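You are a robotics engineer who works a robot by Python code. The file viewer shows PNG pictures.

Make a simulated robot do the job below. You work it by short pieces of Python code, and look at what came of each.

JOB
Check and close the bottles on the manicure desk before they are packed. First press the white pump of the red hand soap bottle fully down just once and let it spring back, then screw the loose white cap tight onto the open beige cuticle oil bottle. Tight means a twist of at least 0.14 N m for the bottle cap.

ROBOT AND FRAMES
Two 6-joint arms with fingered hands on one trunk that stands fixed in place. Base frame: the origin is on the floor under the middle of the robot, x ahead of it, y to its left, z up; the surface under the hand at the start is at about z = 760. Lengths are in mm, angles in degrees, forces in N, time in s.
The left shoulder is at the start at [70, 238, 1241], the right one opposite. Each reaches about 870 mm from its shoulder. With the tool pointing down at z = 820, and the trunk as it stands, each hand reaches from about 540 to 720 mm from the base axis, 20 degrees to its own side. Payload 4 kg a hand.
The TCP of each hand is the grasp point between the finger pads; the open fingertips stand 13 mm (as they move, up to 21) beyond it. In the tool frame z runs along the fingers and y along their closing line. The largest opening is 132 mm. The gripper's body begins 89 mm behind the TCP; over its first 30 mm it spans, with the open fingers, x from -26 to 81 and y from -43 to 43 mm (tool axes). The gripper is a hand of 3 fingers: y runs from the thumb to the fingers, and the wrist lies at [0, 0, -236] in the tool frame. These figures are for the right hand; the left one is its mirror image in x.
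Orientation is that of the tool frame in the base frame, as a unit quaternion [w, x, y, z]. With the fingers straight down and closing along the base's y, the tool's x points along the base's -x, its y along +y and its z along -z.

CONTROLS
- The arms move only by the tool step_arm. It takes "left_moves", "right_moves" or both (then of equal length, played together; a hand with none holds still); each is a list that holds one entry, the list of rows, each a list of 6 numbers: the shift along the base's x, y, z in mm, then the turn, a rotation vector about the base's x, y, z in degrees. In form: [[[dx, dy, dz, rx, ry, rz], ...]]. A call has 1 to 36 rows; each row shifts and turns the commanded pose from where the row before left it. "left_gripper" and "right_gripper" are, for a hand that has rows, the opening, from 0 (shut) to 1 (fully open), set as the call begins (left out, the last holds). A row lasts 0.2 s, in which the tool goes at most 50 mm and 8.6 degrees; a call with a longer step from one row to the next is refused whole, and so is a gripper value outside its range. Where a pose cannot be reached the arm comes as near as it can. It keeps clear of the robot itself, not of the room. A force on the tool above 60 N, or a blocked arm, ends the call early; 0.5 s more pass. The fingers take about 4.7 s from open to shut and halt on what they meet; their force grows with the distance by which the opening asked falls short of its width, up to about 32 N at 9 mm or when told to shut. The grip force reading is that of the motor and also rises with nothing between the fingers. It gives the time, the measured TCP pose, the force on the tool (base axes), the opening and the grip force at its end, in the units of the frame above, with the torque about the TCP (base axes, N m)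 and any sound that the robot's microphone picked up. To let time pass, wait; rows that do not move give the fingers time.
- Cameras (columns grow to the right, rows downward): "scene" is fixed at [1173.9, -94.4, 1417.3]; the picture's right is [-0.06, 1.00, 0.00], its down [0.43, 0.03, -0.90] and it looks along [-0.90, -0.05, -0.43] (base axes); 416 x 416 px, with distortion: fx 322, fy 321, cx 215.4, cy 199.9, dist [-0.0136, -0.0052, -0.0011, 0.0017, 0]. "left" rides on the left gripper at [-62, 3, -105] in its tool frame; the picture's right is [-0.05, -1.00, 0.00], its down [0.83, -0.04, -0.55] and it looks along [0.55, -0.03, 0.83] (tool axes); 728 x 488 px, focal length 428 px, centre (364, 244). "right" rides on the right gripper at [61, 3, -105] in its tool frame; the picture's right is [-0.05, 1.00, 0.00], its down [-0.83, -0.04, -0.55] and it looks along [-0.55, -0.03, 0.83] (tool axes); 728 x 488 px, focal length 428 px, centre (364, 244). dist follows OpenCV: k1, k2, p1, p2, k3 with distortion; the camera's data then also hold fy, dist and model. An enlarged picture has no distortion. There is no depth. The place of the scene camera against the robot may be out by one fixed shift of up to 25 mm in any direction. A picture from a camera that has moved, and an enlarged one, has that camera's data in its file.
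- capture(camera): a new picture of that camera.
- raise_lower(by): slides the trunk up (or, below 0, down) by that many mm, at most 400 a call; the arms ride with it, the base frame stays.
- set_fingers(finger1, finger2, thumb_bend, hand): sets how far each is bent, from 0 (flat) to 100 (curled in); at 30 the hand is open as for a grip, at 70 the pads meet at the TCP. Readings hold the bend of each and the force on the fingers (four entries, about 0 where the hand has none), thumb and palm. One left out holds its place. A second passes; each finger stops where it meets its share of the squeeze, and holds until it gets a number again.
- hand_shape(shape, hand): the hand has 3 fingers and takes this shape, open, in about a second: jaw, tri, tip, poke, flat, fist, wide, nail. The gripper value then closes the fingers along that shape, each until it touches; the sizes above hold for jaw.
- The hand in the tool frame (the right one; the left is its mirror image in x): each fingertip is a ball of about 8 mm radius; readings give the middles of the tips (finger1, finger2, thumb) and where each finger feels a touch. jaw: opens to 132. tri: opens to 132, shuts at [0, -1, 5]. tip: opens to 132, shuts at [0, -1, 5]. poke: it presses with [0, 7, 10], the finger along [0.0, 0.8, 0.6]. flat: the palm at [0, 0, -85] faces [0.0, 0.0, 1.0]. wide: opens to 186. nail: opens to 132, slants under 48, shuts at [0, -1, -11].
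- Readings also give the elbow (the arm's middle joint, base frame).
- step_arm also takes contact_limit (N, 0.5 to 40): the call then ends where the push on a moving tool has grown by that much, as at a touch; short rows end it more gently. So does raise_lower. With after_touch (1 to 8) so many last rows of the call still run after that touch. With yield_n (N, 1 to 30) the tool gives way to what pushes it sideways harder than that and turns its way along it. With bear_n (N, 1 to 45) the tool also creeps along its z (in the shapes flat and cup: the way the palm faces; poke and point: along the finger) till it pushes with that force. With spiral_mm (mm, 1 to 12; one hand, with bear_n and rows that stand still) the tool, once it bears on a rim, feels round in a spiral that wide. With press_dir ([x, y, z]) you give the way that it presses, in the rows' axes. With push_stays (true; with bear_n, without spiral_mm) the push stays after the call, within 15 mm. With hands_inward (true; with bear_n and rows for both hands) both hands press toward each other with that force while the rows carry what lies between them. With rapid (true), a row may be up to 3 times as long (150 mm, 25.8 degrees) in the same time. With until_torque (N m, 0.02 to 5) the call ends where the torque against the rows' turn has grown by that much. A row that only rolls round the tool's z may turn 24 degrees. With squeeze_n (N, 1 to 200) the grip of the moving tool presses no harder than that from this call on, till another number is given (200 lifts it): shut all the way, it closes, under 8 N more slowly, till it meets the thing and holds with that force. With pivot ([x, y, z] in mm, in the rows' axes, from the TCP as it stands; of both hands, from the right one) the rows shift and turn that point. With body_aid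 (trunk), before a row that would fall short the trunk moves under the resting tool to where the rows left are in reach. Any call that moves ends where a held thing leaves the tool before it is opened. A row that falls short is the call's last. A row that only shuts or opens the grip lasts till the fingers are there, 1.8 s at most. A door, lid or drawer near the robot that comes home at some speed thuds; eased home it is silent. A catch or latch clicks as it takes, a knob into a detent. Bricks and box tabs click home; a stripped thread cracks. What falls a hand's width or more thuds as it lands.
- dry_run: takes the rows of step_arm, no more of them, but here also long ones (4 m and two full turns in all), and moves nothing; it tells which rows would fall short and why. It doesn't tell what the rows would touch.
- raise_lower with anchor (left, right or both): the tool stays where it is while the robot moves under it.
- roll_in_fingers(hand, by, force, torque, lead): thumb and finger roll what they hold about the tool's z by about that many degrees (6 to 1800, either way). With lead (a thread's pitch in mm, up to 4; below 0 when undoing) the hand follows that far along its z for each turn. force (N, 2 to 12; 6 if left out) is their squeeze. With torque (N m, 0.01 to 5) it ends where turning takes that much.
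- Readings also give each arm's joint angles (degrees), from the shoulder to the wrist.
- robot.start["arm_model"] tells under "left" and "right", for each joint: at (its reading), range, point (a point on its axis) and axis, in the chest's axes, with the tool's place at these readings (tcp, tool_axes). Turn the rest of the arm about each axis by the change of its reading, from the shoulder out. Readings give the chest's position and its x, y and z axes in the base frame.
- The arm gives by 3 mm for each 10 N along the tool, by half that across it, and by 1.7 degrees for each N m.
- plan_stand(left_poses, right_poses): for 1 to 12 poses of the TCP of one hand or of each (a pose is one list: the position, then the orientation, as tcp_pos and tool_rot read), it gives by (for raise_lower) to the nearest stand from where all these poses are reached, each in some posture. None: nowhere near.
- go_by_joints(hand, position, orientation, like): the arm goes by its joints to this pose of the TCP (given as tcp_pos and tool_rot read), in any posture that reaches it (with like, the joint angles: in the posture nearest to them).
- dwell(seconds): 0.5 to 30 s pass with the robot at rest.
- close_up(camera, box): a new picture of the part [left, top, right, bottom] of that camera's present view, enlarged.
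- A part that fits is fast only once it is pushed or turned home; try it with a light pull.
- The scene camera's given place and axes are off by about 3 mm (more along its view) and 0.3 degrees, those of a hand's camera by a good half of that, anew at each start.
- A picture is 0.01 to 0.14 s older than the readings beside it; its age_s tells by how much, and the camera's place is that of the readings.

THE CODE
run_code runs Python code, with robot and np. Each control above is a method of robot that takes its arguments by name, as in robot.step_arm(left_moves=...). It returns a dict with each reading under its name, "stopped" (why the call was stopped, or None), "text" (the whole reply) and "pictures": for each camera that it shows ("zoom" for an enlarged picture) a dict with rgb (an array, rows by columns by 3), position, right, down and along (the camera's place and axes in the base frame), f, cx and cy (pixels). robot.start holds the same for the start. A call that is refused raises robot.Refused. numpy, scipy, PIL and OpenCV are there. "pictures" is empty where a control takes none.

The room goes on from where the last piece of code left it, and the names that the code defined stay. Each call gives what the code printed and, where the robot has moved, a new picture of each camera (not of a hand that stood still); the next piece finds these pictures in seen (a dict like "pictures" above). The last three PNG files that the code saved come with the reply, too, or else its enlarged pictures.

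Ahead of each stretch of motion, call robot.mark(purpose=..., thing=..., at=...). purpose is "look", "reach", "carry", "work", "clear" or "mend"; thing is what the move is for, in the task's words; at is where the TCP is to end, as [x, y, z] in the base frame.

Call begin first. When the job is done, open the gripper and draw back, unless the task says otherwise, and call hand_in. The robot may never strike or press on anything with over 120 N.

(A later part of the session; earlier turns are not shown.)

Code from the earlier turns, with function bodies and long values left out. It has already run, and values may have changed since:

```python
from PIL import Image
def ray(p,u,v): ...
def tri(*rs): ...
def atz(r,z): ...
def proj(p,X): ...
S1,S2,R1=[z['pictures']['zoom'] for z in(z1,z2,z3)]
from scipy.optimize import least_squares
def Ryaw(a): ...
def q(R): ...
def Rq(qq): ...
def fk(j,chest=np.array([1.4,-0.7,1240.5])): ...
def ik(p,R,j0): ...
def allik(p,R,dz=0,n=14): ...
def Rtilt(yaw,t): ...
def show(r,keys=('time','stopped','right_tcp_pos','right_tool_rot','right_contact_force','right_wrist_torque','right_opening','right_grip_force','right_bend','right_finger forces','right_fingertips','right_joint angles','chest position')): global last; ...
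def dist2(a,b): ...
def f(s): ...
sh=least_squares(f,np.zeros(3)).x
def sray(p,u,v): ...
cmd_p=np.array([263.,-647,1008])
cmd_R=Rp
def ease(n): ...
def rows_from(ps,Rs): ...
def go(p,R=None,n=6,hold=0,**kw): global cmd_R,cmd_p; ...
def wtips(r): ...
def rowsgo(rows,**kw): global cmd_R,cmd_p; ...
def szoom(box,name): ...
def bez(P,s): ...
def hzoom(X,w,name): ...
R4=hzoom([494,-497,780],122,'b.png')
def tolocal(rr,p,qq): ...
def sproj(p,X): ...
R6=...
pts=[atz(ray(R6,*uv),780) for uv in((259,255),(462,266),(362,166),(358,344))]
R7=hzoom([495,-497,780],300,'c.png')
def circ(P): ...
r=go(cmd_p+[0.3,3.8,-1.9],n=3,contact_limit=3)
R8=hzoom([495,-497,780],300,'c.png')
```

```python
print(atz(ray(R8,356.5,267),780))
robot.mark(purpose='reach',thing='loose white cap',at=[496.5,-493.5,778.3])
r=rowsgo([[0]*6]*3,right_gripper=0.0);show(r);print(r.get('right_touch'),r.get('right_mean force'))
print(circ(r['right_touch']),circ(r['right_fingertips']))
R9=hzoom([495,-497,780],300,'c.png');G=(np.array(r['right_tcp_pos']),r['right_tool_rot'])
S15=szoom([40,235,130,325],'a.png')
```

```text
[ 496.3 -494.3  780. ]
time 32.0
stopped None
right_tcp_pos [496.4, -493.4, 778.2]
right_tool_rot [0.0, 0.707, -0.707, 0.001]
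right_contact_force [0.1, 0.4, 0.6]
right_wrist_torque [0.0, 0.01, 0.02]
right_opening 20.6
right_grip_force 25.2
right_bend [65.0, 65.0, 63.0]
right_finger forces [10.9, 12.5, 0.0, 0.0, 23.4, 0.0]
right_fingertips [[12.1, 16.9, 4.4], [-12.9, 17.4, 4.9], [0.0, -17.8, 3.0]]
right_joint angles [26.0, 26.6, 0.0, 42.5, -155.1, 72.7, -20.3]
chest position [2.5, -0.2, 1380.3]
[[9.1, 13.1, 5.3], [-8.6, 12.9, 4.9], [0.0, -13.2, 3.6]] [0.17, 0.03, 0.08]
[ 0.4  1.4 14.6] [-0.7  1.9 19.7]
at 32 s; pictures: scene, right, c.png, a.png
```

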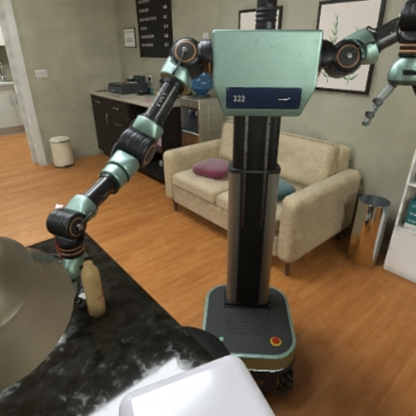

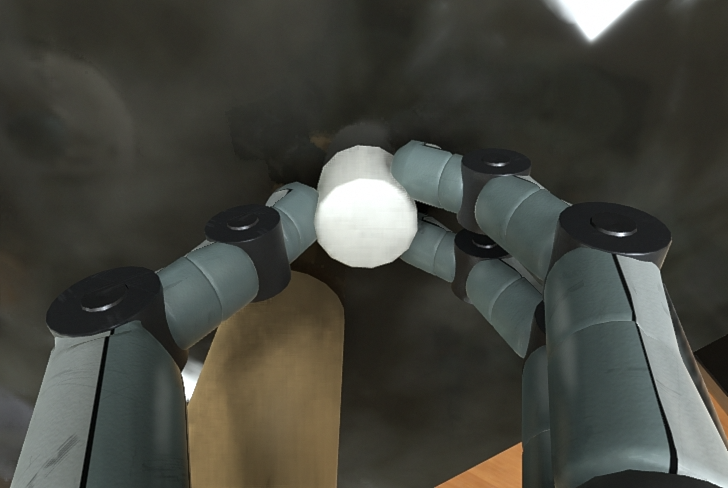

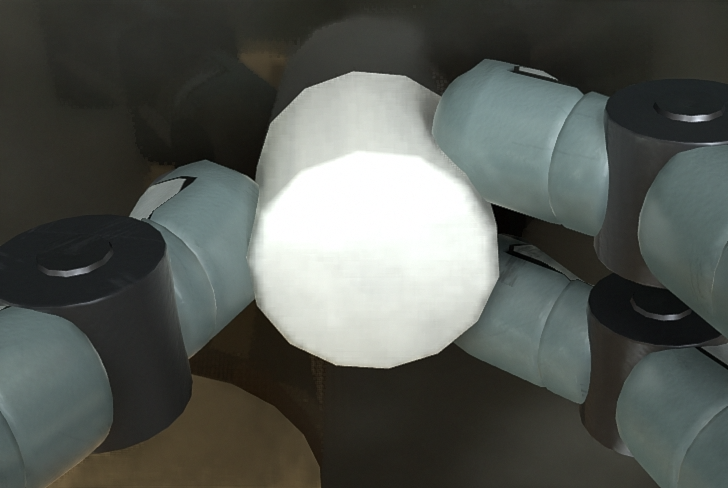

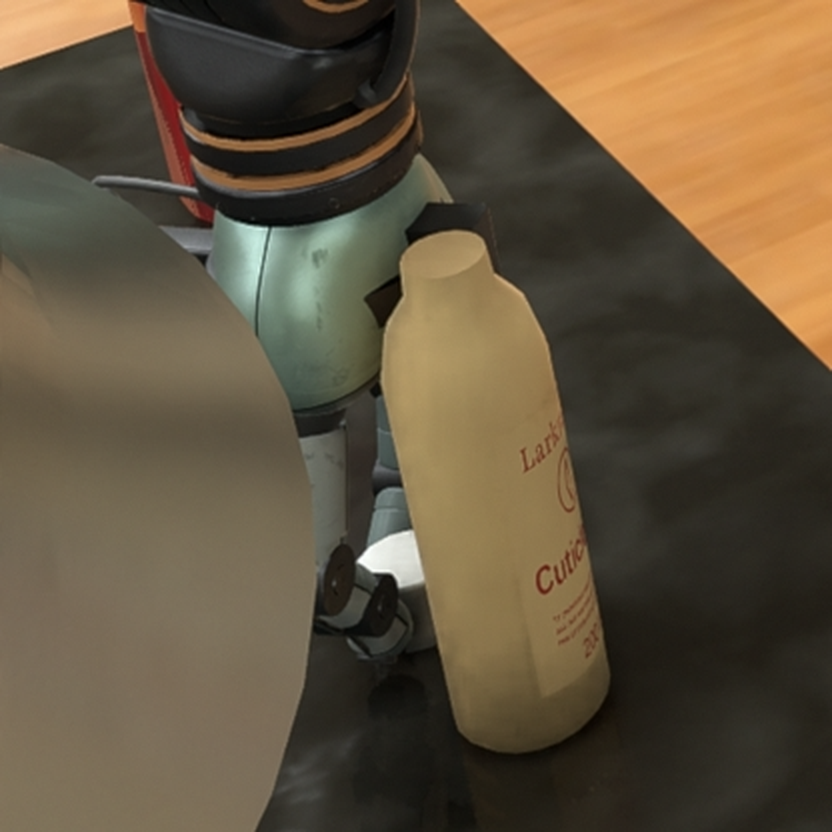

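```python
capT=np.array([0.4,1.5,0]);N=np.array([526.2,-445.2,921.])
Rs_=Ryaw(245)
end=N+[0,0,29]-Rs_.apply(capT)
from scipy.interpolate import PchipInterpolator as PI
k=np.arange(26)
xy=PI([0,4,9,25],[cmd_p[:2],cmd_p[:2]+[-6,-11],cmd_p[:2]+[-6,-11],end[:2]])(k)
xy[9:]=xy[9]+(end[:2]-xy[9])*ease(16)[:,None]
zz=PI([0,1,2,5,8,11,18,25],[cmd_p[2],cmd_p[2]+6,cmd_p[2]+20,872,935,957,957,end[2]])(k)
dy=np.r_[[0]*5,4,7,[8.4]*16,6.6,3];yaw=90+np.r_[0,np.cumsum(dy)]
rows=rows_from(np.c_[xy,zz],[Ryaw(a) for a in yaw]);print(yaw[-1],end)
d=robot.dry_run(right_moves=[rows])['text'];print(d)
if d.startswith('every'):
    robot.mark(purpose='carry',thing='loose white cap',at=end.round(1).tolist())
    r=rowsgo(rows);show(r);print(r.get('right_touch'),circ(r['right_touch']))
    S16=szoom([58,222,118,282],'a.png')
    R10=hzoom(end-[0,0,15],300,'c.png')
```

```text
245.00000000000003 [ 524.67149101 -444.92859572  950.        ]
every row is in reach
right fingertips at the last pose, as now bent (base frame): [[545.0, -441.0, 944.0], [535.0, -462.0, 944.0], [508.0, -437.0, 946.0]]
time 37.4
stopped None
right_tcp_pos [522.8, -445.0, 948.4]
right_tool_rot [-0.002, 0.842, 0.539, -0.001]
right_contact_force [0.1, 0.4, 0.4]
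right_wrist_torque [0.01, 0.04, -0.02]
right_opening 20.6
right_grip_force 31.9
right_bend [65.0, 65.0, 63.0]
right_finger forces [13.8, 15.9, 0.0, 0.0, 29.2, 0.0]
right_fingertips [[12.1, 16.9, 4.4], [-12.9, 17.4, 4.9], [0.0, -17.8, 3.0]]
right_joint angles [24.6, 29.6, 0.0, 77.3, -152.5, 103.7, -161.6]
chest position [2.5, -0.1, 1380.3]
[[9.3, 12.1, 4.7], [-7.4, 13.7, 5.3], [0.1, -12.4, 3.7]] [-0.1  1.7 14.1]
at 37 s; pictures: scene, right, a.png, c.png
```

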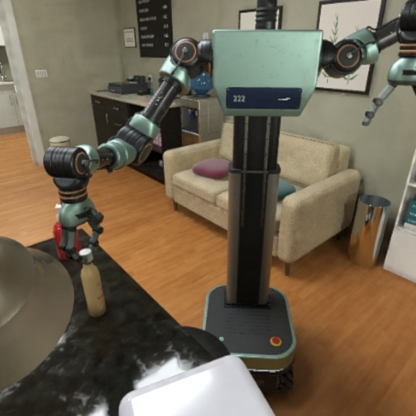

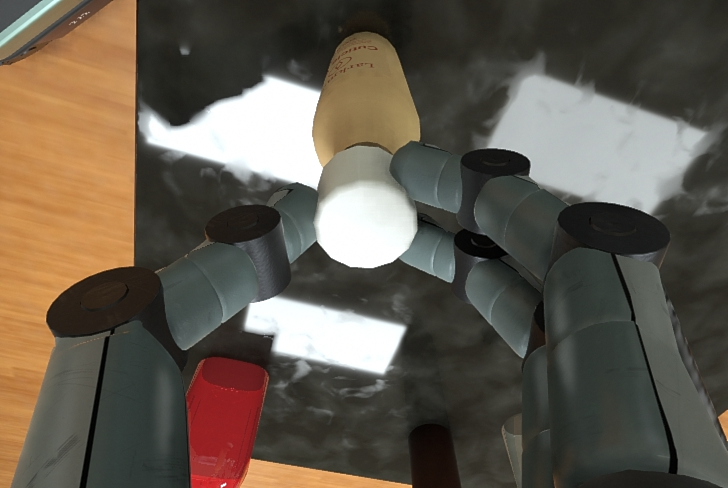

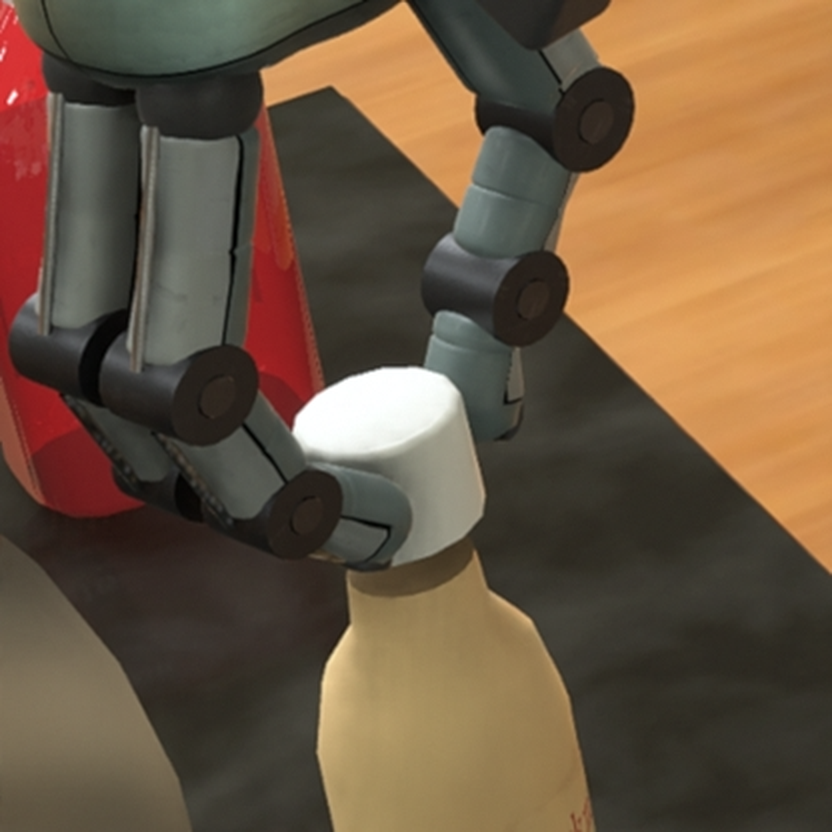

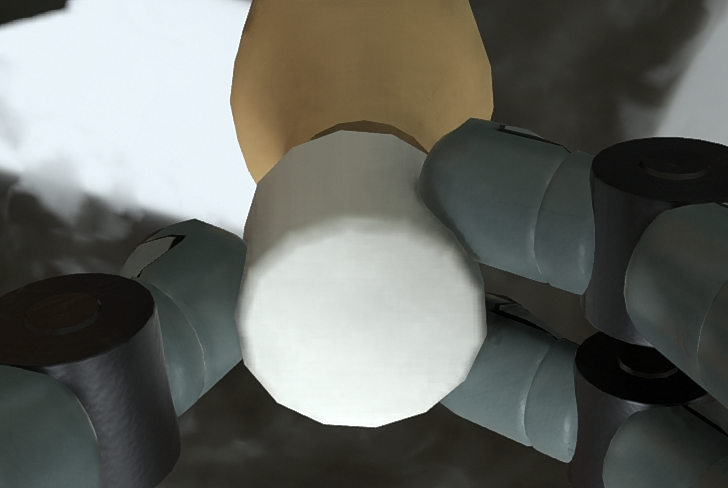

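```python
from PIL import ImageDraw
Ttop=tri(sray(S16,377/2,411/2),ray(R10,362,325));print('cap top',Ttop)
print('cap top by hand cam',atz(ray(R10,362,325),950.2),'at grasp',atz(ray(R9,373,265),780))
print('neck near edge',atz(ray(R10,366,120.5),921),'cap bottom near edge',atz(ray(R10,364,131),929.7))
print('body sides',atz(ray(R10,231,100),890),atz(ray(R10,493,106),890))
def overlay(p,circles,name,scene=False,sc=2):
    im=Image.fromarray(p['rgb']);im=im.resize((im.width*sc,im.height*sc),Image.LANCZOS);d=ImageDraw.Draw(im)
    for c,rad,col in circles:
        for a in np.linspace(0,2*np.pi,90):
            u,v=sc*proj(p,np.array(c)+[rad*np.cos(a),rad*np.sin(a),0]-(sh if scene else 0));d.ellipse([u-1,v-1,u+1,v+1],fill=col)
    im.save(name)
C=np.array(r['right_tcp_pos'])+Rq(r['right_tool_rot']).apply([0.4,1.6,-1.8]);print(C)
cs=[(C,14.6,'red'),(C-[0,0,20.5],14.6,'lime'),(N,11.1,'blue'),(N-[0,0,31],21.3,'cyan'),(N-[0,0,161],21.3,'cyan')]
overlay(S16,cs,'a.png',True);overlay(R10,cs,'b.png')
```

```text
cap top (array([ 523.9, -445.5,  953.7]), [0.1, 0.1])
cap top by hand cam [ 522.9 -447.2  950.2] at grasp [ 494.3 -494.3  780. ]
neck near edge [ 530.  -434.9  921. ] cap bottom near edge [ 530.6 -433.1  929.7]
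body sides [ 506.9 -431.8  890. ] [ 544.2 -452.7  890. ]
[ 524.42739557 -445.31071246  950.19305366]
at 37 s; pictures: a.png, b.png
```

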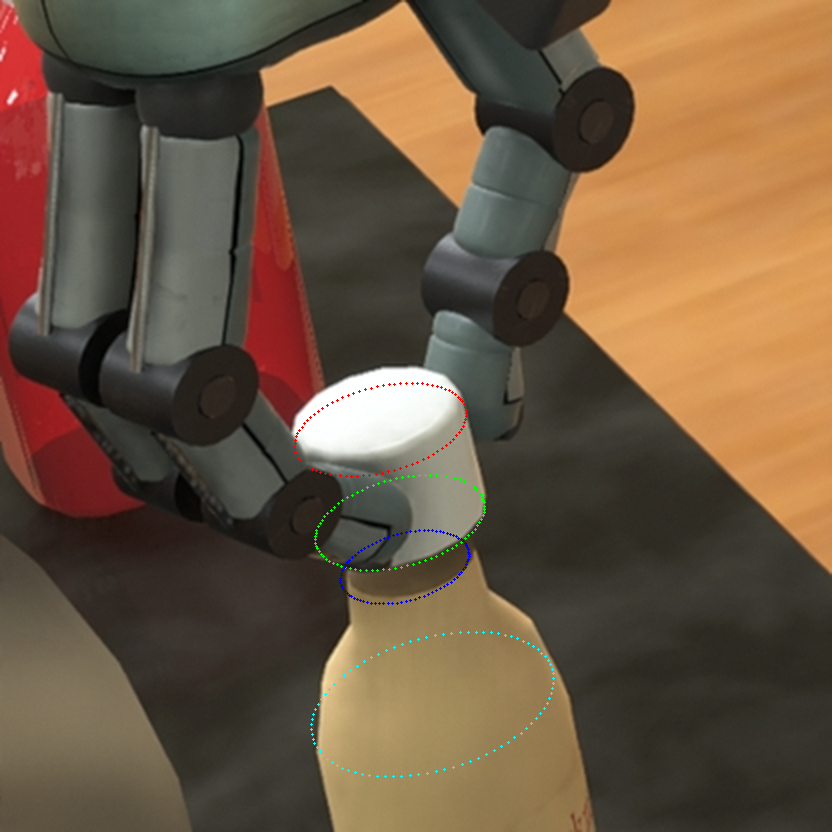

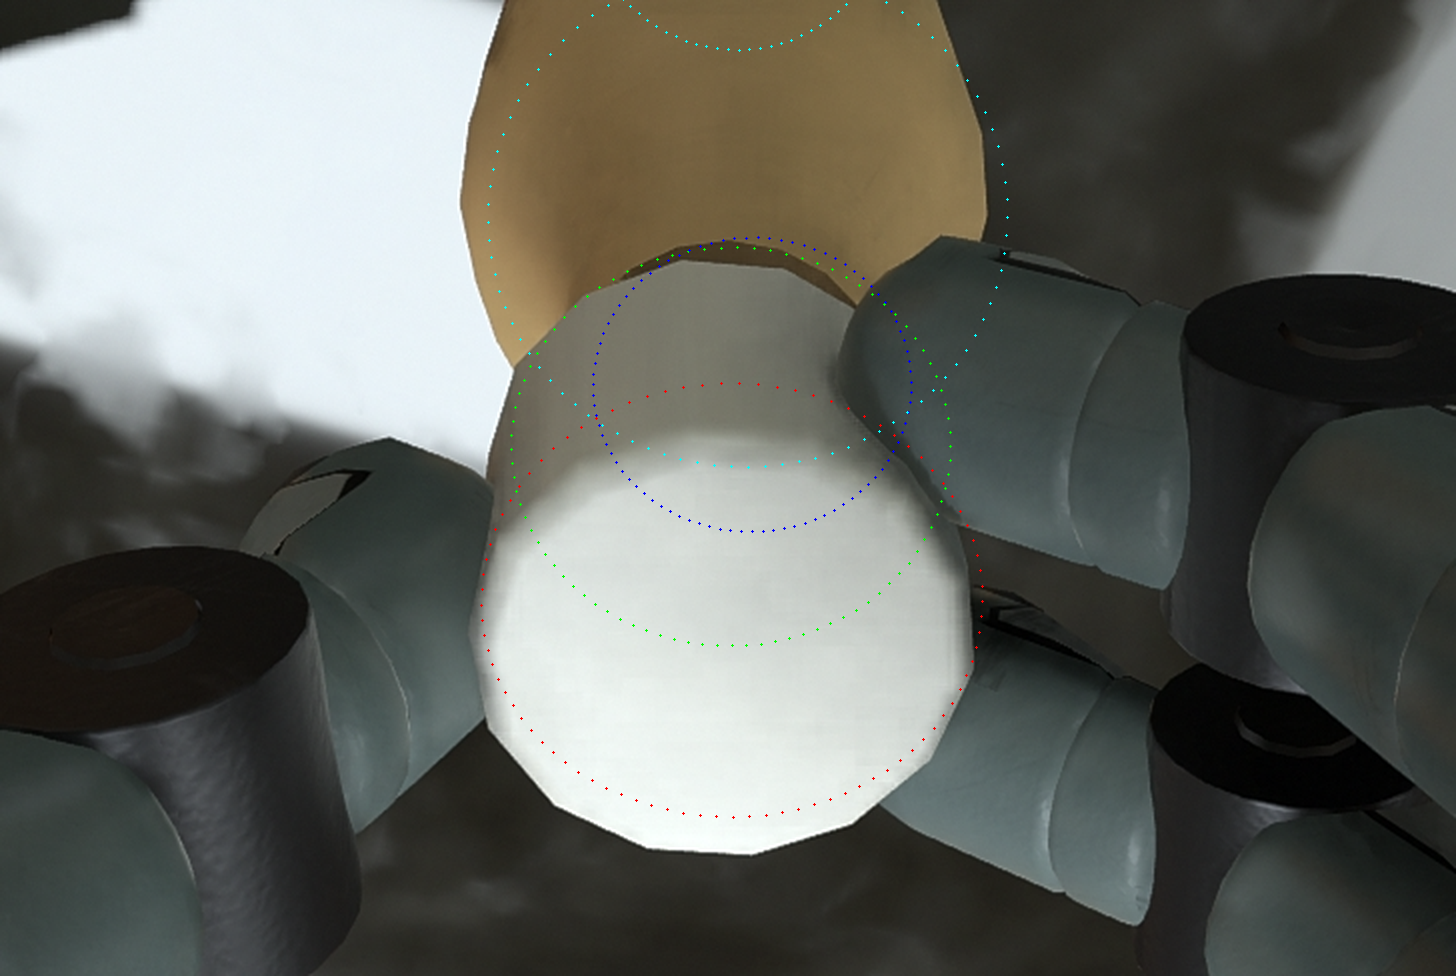

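```python
want=np.array([523.6,-444.1])
robot.mark(purpose='carry',thing='loose white cap',at=[523.6,-444.1,930])
r=go(cmd_p+[0.2,0.7,-5],n=2,contact_limit=2);print(r['right_tcp_pos'],r['stopped'])
if not r['stopped']:
    e=want-np.array(r['right_tcp_pos'][:2]);print(e)
    r=rowsgo([[e[0]*.8,e[1]*.8,-1,0,0,0]]+[[0,0,-1.5,0,0,0]]*14,contact_limit=2.5)
show(r);print(r['text'][:400]);print(r.get('right_touch'))
S17=szoom([50,232,140,322],'a.png')
R11=hzoom(end-[0,0,40],400,'c.png')
```

```text
[523.8, -443.6, 943.6] None
[-0.2 -0.5]
time 40.7
stopped stopped in row 11 (right hand): the force on the tool changed by as much as was asked; the commanded pose now lies on the row's line, as far along as the tool got
right_tcp_pos [524.7, -444.4, 931.7]
right_tool_rot [-0.001, 0.843, 0.538, -0.001]
right_contact_force [0.8, -0.6, 0.4]
right_wrist_torque [-0.08, -0.04, 0.03]
right_opening 21.1
right_grip_force 31.6
right_bend [65.0, 65.0, 63.0]
right_finger forces [14.1, 16.5, 0.1, 0.0, 29.9, 0.0]
right_fingertips [[12.2, 15.6, 3.9], [-11.7, 16.1, 5.1], [0.0, -17.8, 3.0]]
right_joint angles [24.2, 28.7, 0.0, 75.2, -153.5, 101.2, -162.3]
chest position [2.6, -0.2, 1380.3]
time: 40.7
left_tcp_pos: [314.6, 324.9, 1240.6]
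left_tool_rot: [-0.001, 0.0, 1.0, 0.0]
left_contact_force: [0.3, -0.6, 0.3]
left_wrist_torque: [0.0, 0.02, 0.0]
left_opening: 131.7
left_grip_force: 0.0
left_shape: jaw
left_bend: [30.0, 30.0, 30.0]
left_finger forces: [0.0, 0.1, 0.0, 0.0, 0.0, 0.1]
left_fingertips: [[-12.0, 74.0, 4.8], [12.4, 74.4, 5.4], [0.0, -74.8, 4.3]]
left_joint angles: [11.9, 
[[9.1, 11.3, 4.2], [-8.1, 13.6, 4.6], [0.3, -13.2, 3.8]]
at 41 s; pictures: scene, right, a.png, c.png
```

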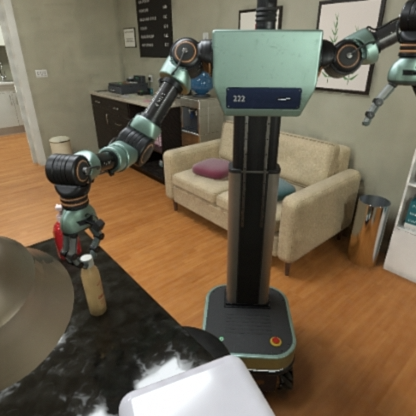

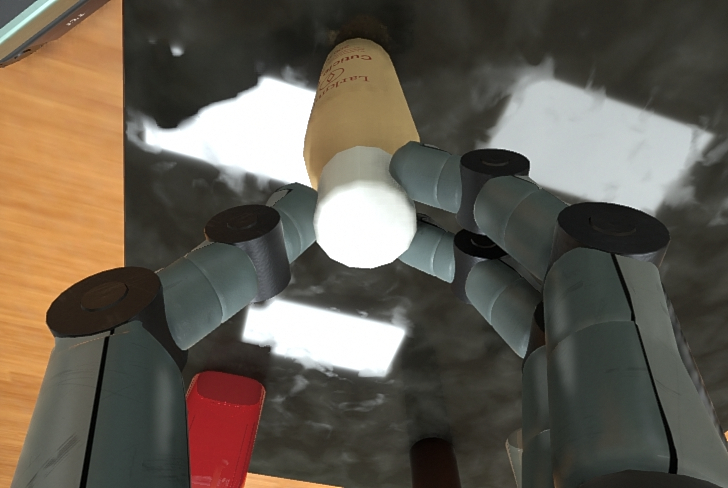

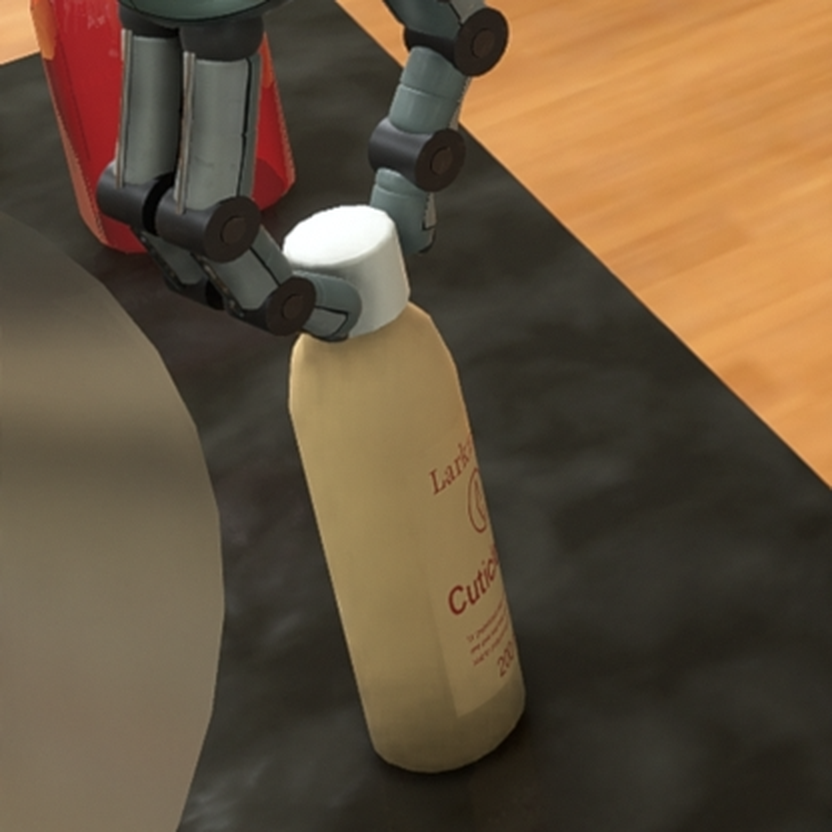

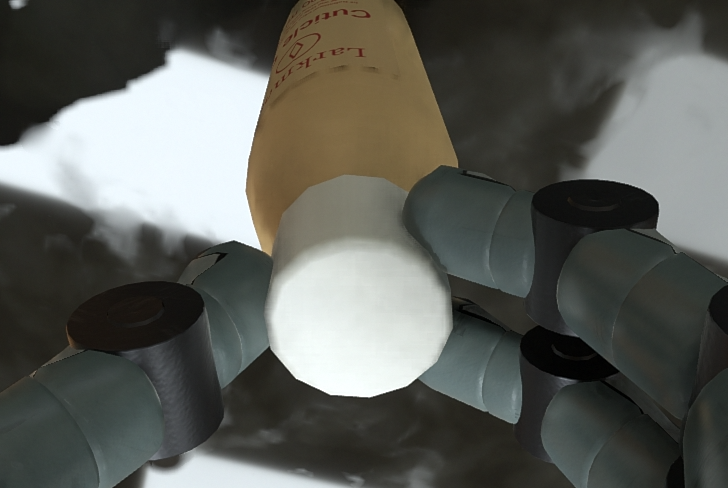

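```python
def yawof(r):
    x=Rq(r['right_tool_rot']).apply([1,0,0]);return round(float(np.degrees(np.arctan2(-x[1],-x[0]))),1)
def extra(r): print([l for l in r['text'].split('\n') if not l.startswith(('left_','right_','chest','trunk','time')) or 'right_mean' in l or 'right_touch' in l])
robot.mark(purpose='work',thing='white cap on the beige cuticle oil bottle',at=[524.5,-444.4,929])
piv=Rq(r['right_tool_rot']).apply([0.3,1.2,0])
r=rowsgo([[-.3,.1,0,0,0,0],[-.3,.1,0,0,0,0],[0,0,0,0,0,-4]]+[[0,0,0,0,0,-8.4]]*14,bear_n=12,pivot=[float(a) for a in piv],until_torque=0.2)
show(r);extra(r);print(yawof(r))
S18=szoom([50,232,140,322],'a.png')
```

```text
time 44.6
stopped None
right_tcp_pos [525.2, -443.4, 930.1]
right_tool_rot [0.0, 0.881, -0.473, -0.001]
right_contact_force [-1.2, 1.3, 11.2]
right_wrist_torque [0.0, 0.09, 0.04]
right_opening 21.7
right_grip_force 31.7
right_bend [66.0, 66.0, 63.0]
right_finger forces [15.5, 20.2, 0.1, 0.1, 33.3, 0.1]
right_fingertips [[12.2, 15.6, 3.9], [-12.5, 16.7, 3.7], [0.0, -18.3, 3.0]]
right_joint angles [24.5, 28.3, 0.0, 74.2, -153.9, 100.4, -41.0]
chest position [0.5, 1.4, 1380.7]
['right_touch: [[9.1, 12.4, 4.1], [-8.6, 11.0, 4.1], [0.5, -12.8, 2.9]]', "right joints allow a turn about the tool's z of: [210.0, -130.0]"]
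123.5
at 45 s; pictures: scene, right, a.png
```

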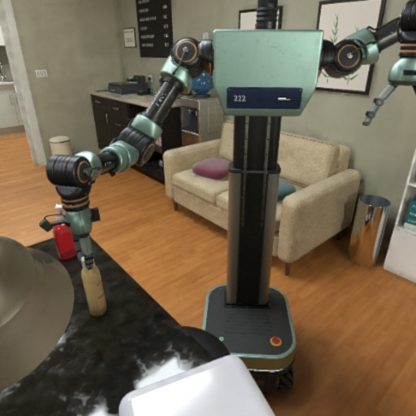

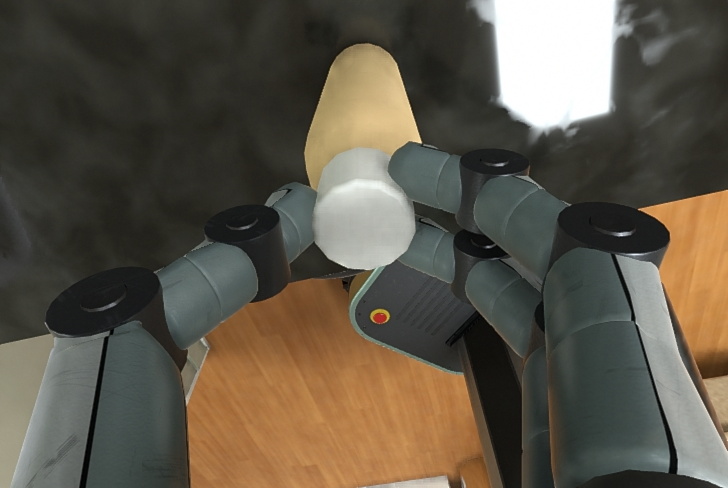

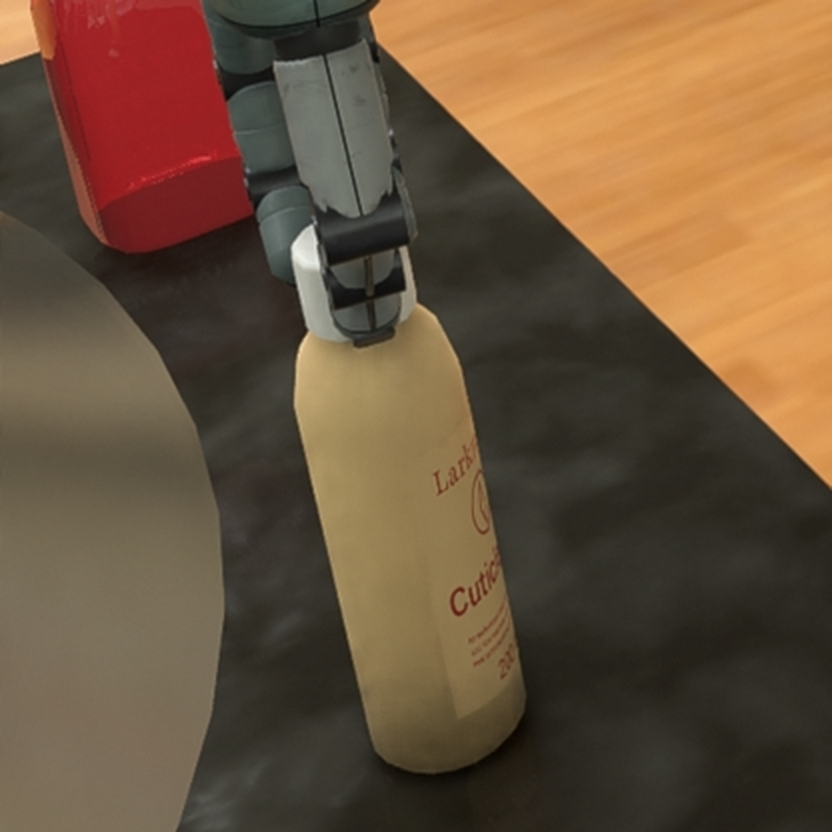

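```python
piv=Rq(r['right_tool_rot']).apply([0.1,0.8,0])
r=rowsgo([[0.1,-0.2,0,0,0,-3],[0.1,-0.2,0,0,0,-5]]+[[0,0,0,0,0,-6]]*32,bear_n=16,pivot=[float(a) for a in piv],until_torque=0.15)
show(r);extra(r);print(yawof(r))
S19=szoom([50,232,140,322],'a.png')
```

```text
time 52.6
stopped None
right_tcp_pos [524.6, -443.6, 928.2]
right_tool_rot [0.004, 0.616, 0.788, 0.0]
right_contact_force [0.0, 0.2, 15.0]
right_wrist_torque [-0.03, -0.05, 0.11]
right_opening 22.1
right_grip_force 31.9
right_bend [66.0, 65.0, 63.0]
right_finger forces [18.4, 18.2, 0.0, 0.0, 34.6, 0.0]
right_fingertips [[12.2, 15.6, 3.9], [-12.5, 16.7, 3.7], [0.0, -17.3, 3.0]]
right_joint angles [24.2, 28.4, 0.0, 74.1, -153.9, 99.7, 158.4]
chest position [0.5, 2.7, 1379.7]
['right_touch: [[8.7, 11.9, 3.8], [-9.1, 13.6, 3.9], [0.2, -13.4, 2.9]]', "right joints allow a turn about the tool's z of: [10.0, -330.0]"]
-76.0
at 53 s; pictures: scene, right, a.png
```

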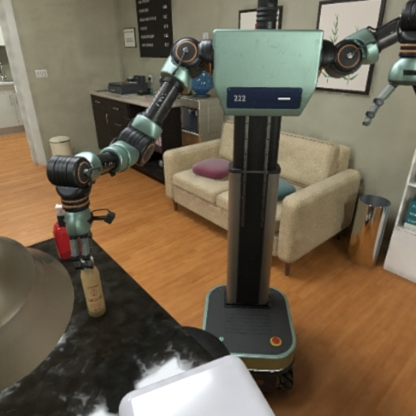

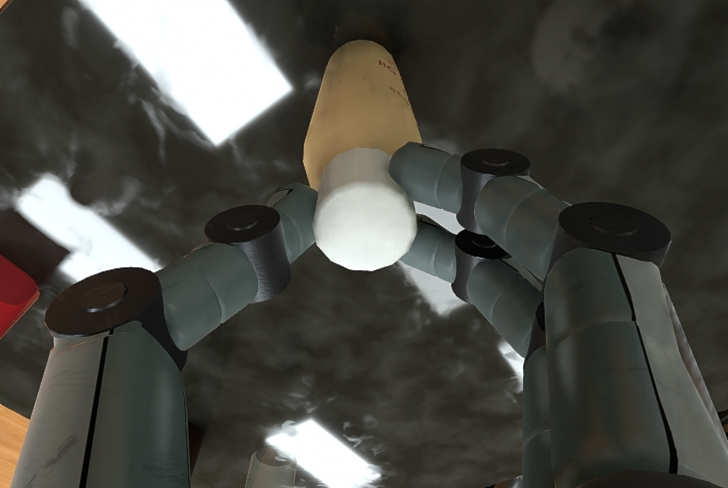

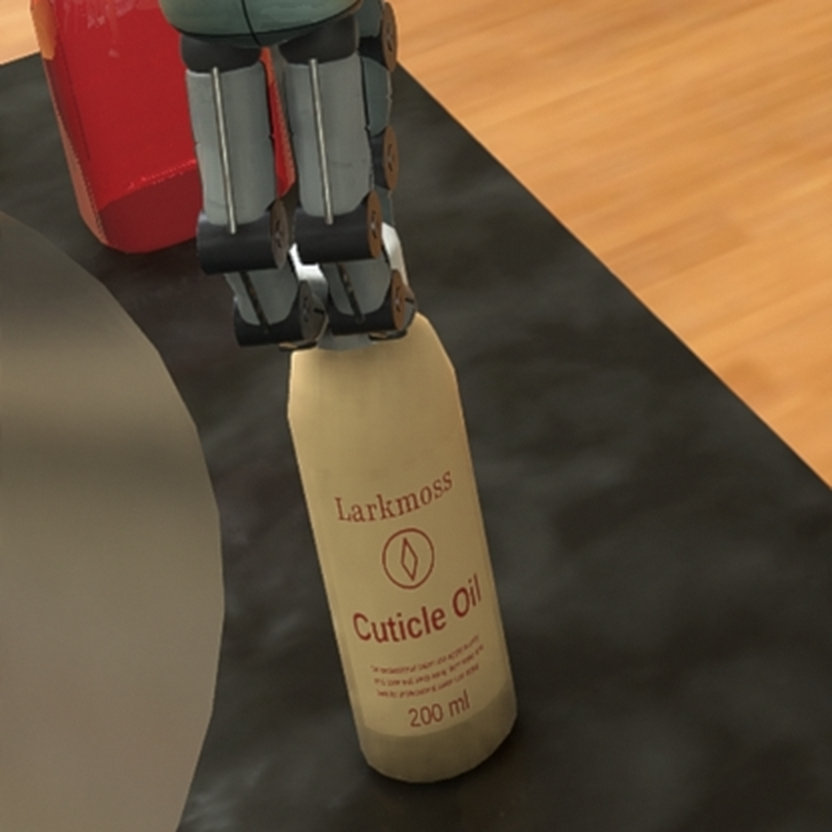

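```python
def basefit(p,uvs):
    P=[atz(sray(p,u/2,v/2),760) for u,v in uvs];return circ(P)
print('before',basefit(S17,[(374,750),(390,766),(418,772),(455,769),(492,754),(517,730),(525,706)]))
print('now',basefit(S19,[(365,762),(385,777),(418,782),(455,776),(490,759),(512,735),(517,716)]))
def label_angle(p,u,v,c):
    o,d=sray(p,u/2,v/2);w=o[:2]-c;a=d[:2]@d[:2];b=2*w@d[:2];cc=w@w-21.4**2
    t=(-b-np.sqrt(max(b*b-4*a*cc,0)))/2/a;X=o+t*d;return np.degrees(np.arctan2(X[1]-c[1],X[0]-c[0])).round(),X.round()
print(label_angle(S17,481,499,np.array([525,-444.7])),label_angle(S19,408.5,558,np.array([526.7,-445.2])))
cs=[([525,-444.7,760],21.3,'red'),([525,-444.7,890],21.3,'cyan')]
overlay(S17,cs,'a.png',True);overlay(S19,cs,'b.png',True)
S20=szoom([35,190,85,240],'c.png')
```

```text
before [ 522.8 -443.3   22.1]
now [ 526.3 -444.6   22.4]
(np.float64(118.0), array([ 515., -425.,  837.])) (np.float64(33.0), array([ 545., -433.,  841.]))
at 53 s; pictures: a.png, b.png, c.png
```

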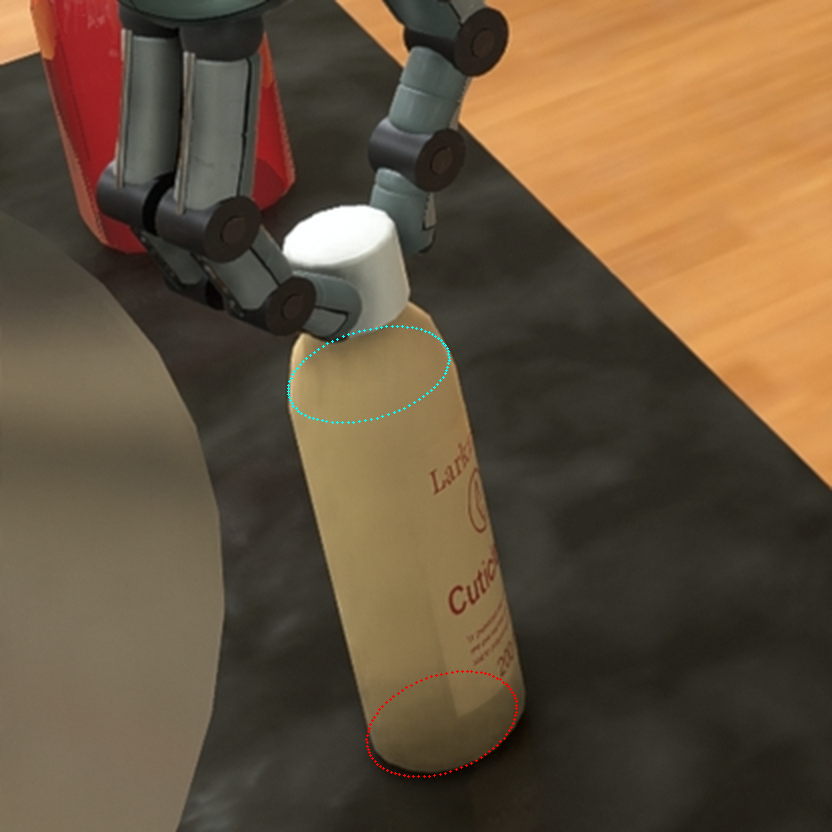

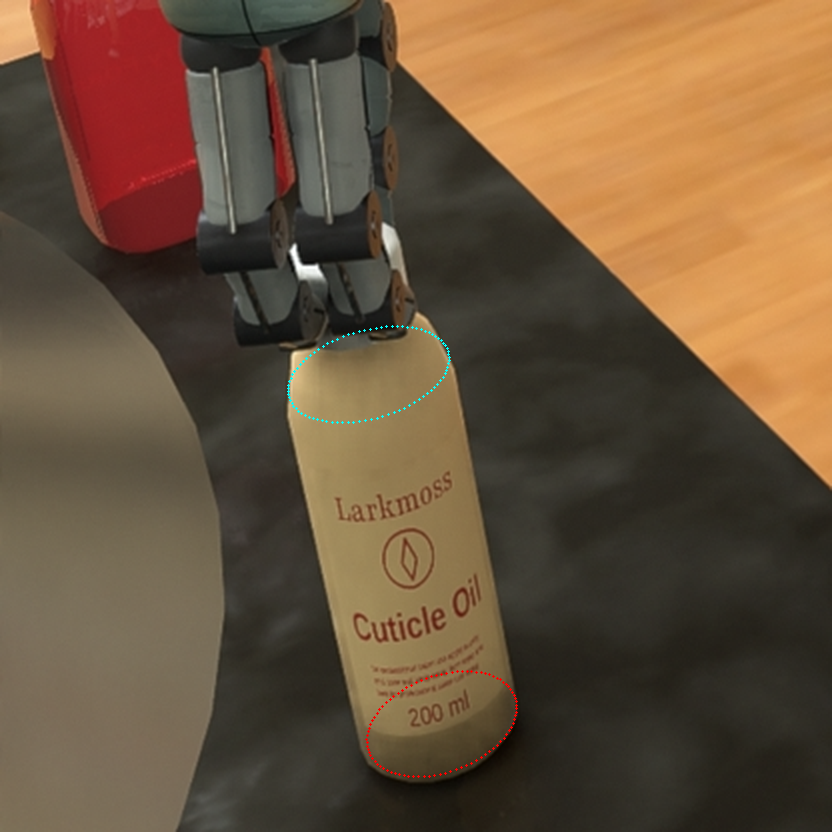

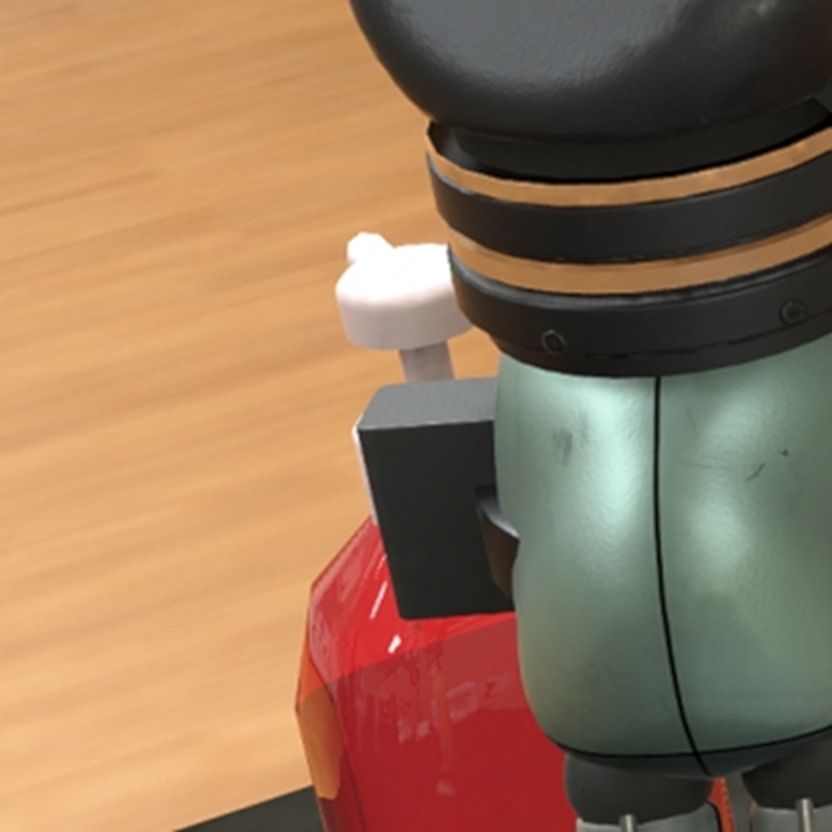

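```python
print(label_angle(S17,481,499,np.array([523.7,-443.7])))
def meanT(n=5):
    T=[];F=[]
    for i in range(n):
        d=robot.dwell(seconds=0.5);T.append(d['right_wrist_torque']);F.append(d['right_contact_force'])
    print('T',np.array(T)[:,2],np.mean(T,0).round(3),'F',np.array(F)[:,2],np.mean(F,0).round(1),d['right_tcp_pos']);return d
r=meanT(4);extra(r)
```

```text
(np.float64(106.0), array([ 518., -423.,  840.]))
T [0.09 0.09 0.1  0.09] [-0.018 -0.068  0.092] F [16.1 16.1 16.1 16.7] [ 0.2 -0.7 16.2] [524.5, -443.6, 928.2]
['right_mean force: [0.03, -0.13, 15.52]', 'right_touch: [[9.1, 12.1, 4.1], [-9.7, 12.7, 3.3], [0.1, -12.5, 3.0]]']
at 55 s; pictures: scene
```

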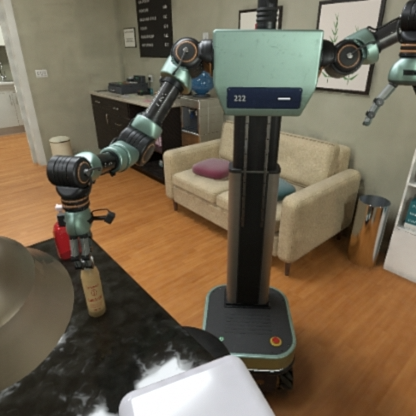

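```python
robot.mark(purpose='mend',thing='beige cuticle oil bottle',at=[524.5,-443.6,931])
r=rowsgo([[0,0,2.5,0,0,0],[0,0,3,0,0,0],[0,0,2.5,0,0,0],[0,0,0,0,0,4]]+[[0,0,0,0,0,8.4]]*9+[[0,0,0,0,0,4]]+[[0]*6]*2)
show(r);extra(r);print(yawof(r))
S21=szoom([50,232,140,322],'a.png')
```

```text
time 57.9
stopped None
right_tcp_pos [523.8, -445.7, 928.5]
right_tool_rot [0.0, -0.063, 0.998, 0.001]
right_contact_force [0.2, 0.0, 2.0]
right_wrist_torque [0.07, -0.02, 0.01]
right_opening 21.8
right_grip_force 31.9
right_bend [65.0, 65.0, 63.0]
right_finger forces [15.8, 18.1, 0.0, 0.0, 31.6, 0.1]
right_fingertips [[12.2, 15.6, 3.9], [-12.5, 16.7, 3.7], [0.0, -17.3, 3.0]]
right_joint angles [23.8, 28.8, 0.0, 75.0, -153.2, 100.4, 75.5]
chest position [1.1, 0.4, 1381.0]
['right_mean force: [0.13, 0.34, 1.96]', 'right_touch: [[8.7, 11.4, 4.3], [-8.8, 12.2, 4.8], [0.4, -13.2, 3.2]]', "right joints allow a turn about the tool's z of: [90.0, -240.0]"]
7.2
at 58 s; pictures: scene, right, a.png
```

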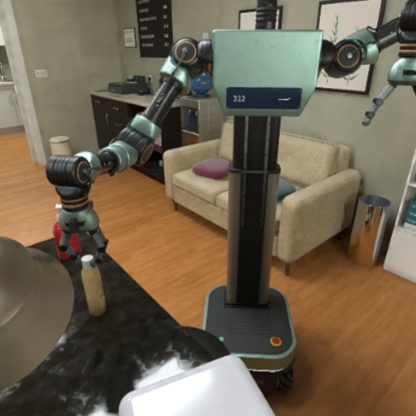

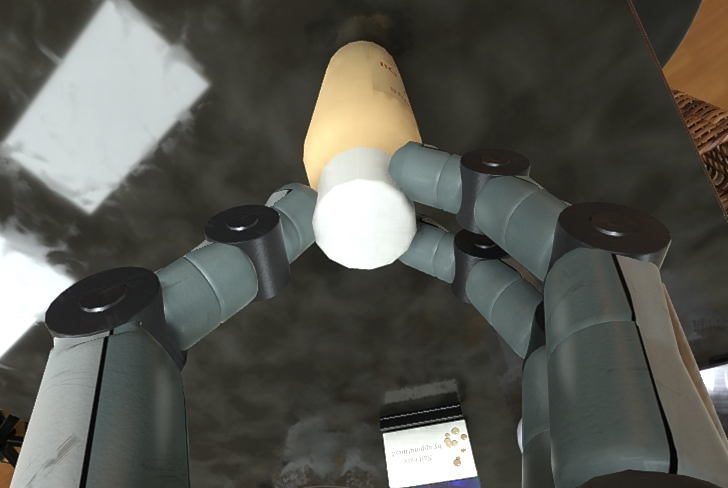

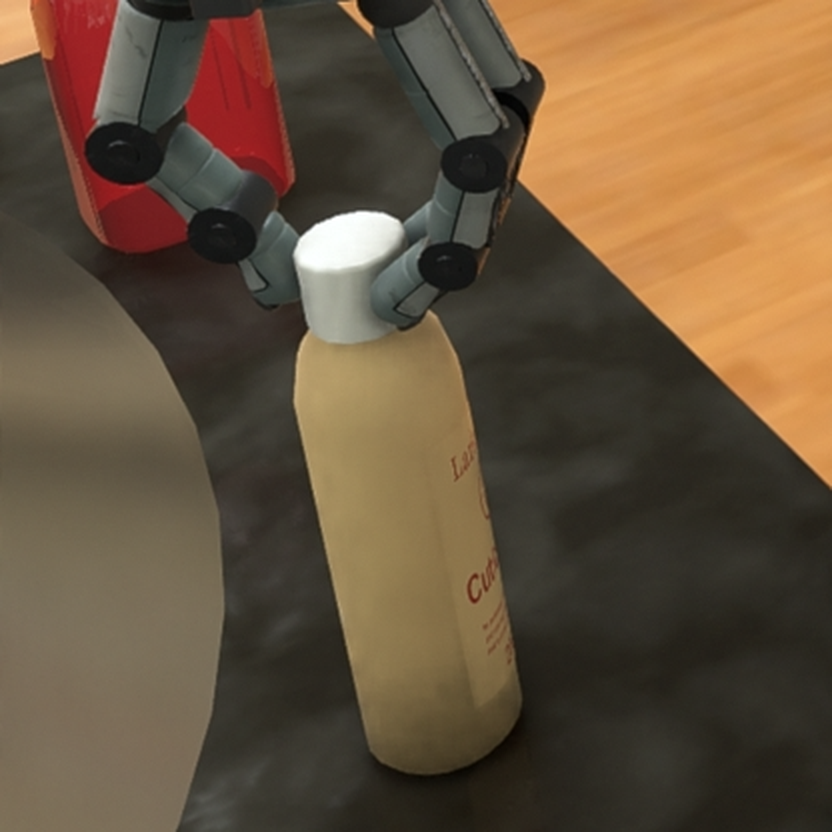

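```python
R12=hzoom(np.array(r['right_tcp_pos'])-[0,0,45],380,'b.png')
robot.mark(purpose='work',thing='white cap on the beige cuticle oil bottle',at=[523.8,-445.7,927])
r=rowsgo([[0,-.6,0,0,0,0],[0,-.6,0,0,0,0],[0,-.4,0,0,0,0],[0,-.2,0,0,0,0]]+[[0]*6]*3,bear_n=24)
show(r,('stopped','right_tcp_pos','right_contact_force','right_wrist_torque','right_finger forces','chest position'));extra(r)
```

```text
stopped None
right_tcp_pos [524.9, -445.1, 927.3]
right_contact_force [-1.6, 1.4, 24.1]
right_wrist_torque [0.12, -0.02, -0.04]
right_finger forces [19.4, 20.6, 0.1, 0.0, 36.1, 0.0]
chest position [-0.7, 2.8, 1381.0]
['right_mean force: [-0.88, 1.07, 23.8]', 'right_touch: [[8.9, 11.5, 3.5], [-8.8, 12.4, 4.0], [0.3, -12.5, 3.2]]', "right joints allow a turn about the tool's z of: [90.0, -240.0]"]
at 60 s; pictures: scene, left, b.png
```

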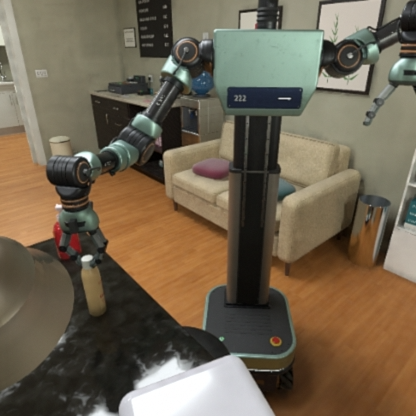

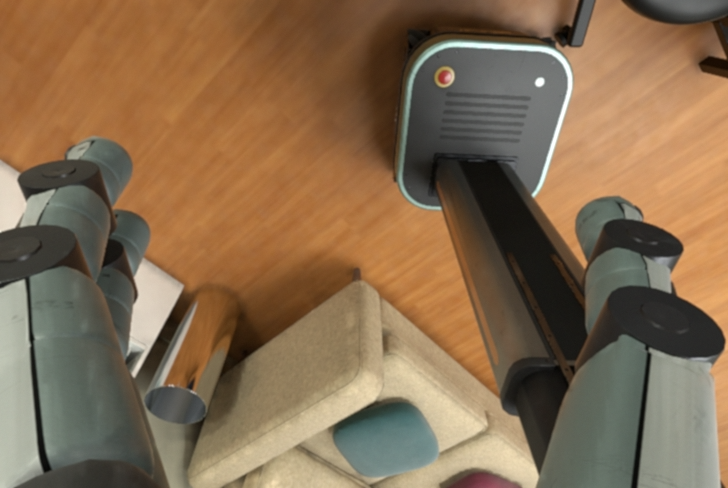

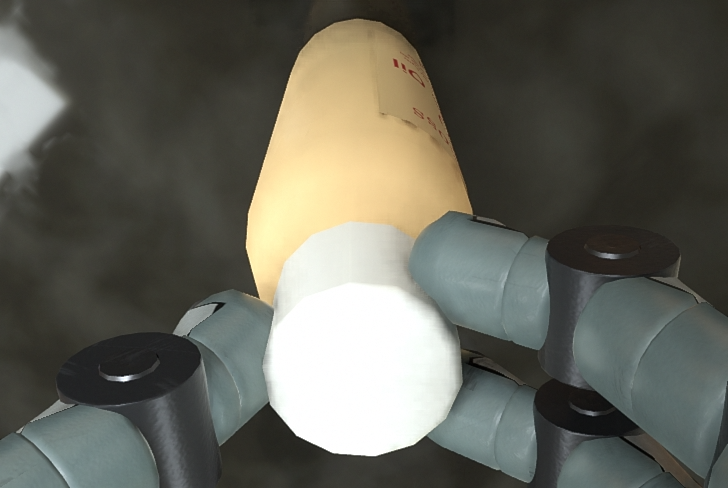

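```python
r=rowsgo([[-.4,-.4,0,0,0,0],[-.3,-.3,0,0,0,0],[-.1,-.1,0,0,0,0],[0]*6]+[[0,0,0,0,0,-2]]*14,bear_n=38,until_torque=0.22)
show(r);extra(r);print(yawof(r))
r=meanT(3);extra(r)
S22=szoom([50,232,140,322],'a.png')
R13=hzoom(np.array(r['right_tcp_pos'])-[0,0,45],380,'b.png')
```

```text
time 63.8
stopped stopped in row 11 (right hand): the torque grew by the amount asked; the commanded pose is now the measured one
right_tcp_pos [529.2, -448.5, 927.3]
right_tool_rot [0.006, 0.03, 1.0, 0.004]
right_contact_force [-0.4, 0.8, 12.1]
right_wrist_torque [0.21, 0.04, 0.01]
right_opening 23.3
right_grip_force 32.3
right_bend [65.0, 65.0, 63.0]
right_finger forces [19.4, 18.1, 0.0, 0.0, 31.7, 0.1]
right_fingertips [[11.9, 17.3, 3.7], [-12.4, 16.2, 5.2], [0.1, -18.1, 1.6]]
right_joint angles [24.4, 29.0, 0.0, 73.7, -152.7, 99.2, 85.6]
chest position [2.2, -0.9, 1378.9]
['right_touch: [[9.2, 13.1, 3.3], [-9.0, 13.9, 5.1], [0.3, -11.8, 2.7]]', "right joints allow a turn about the tool's z of: [80.0, -250.0]", 'stopped in row 11 (right hand): the torque grew by the amount asked; the commanded pose is now the measured one']
-3.4
T [ 0.   -0.01  0.  ] [ 0.14   0.017 -0.003] F [10.8 11.8 10.9] [-1.9  1.2 11.2] [527.2, -446.7, 929.2]
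['right_mean force: [-1.17, 1.34, 11.07]', 'right_touch: [[9.1, 13.4, 3.8], [-9.3, 13.7, 4.7], [-0.3, -12.2, 2.3]]']
at 65 s; pictures: scene, right, a.png, b.png
```

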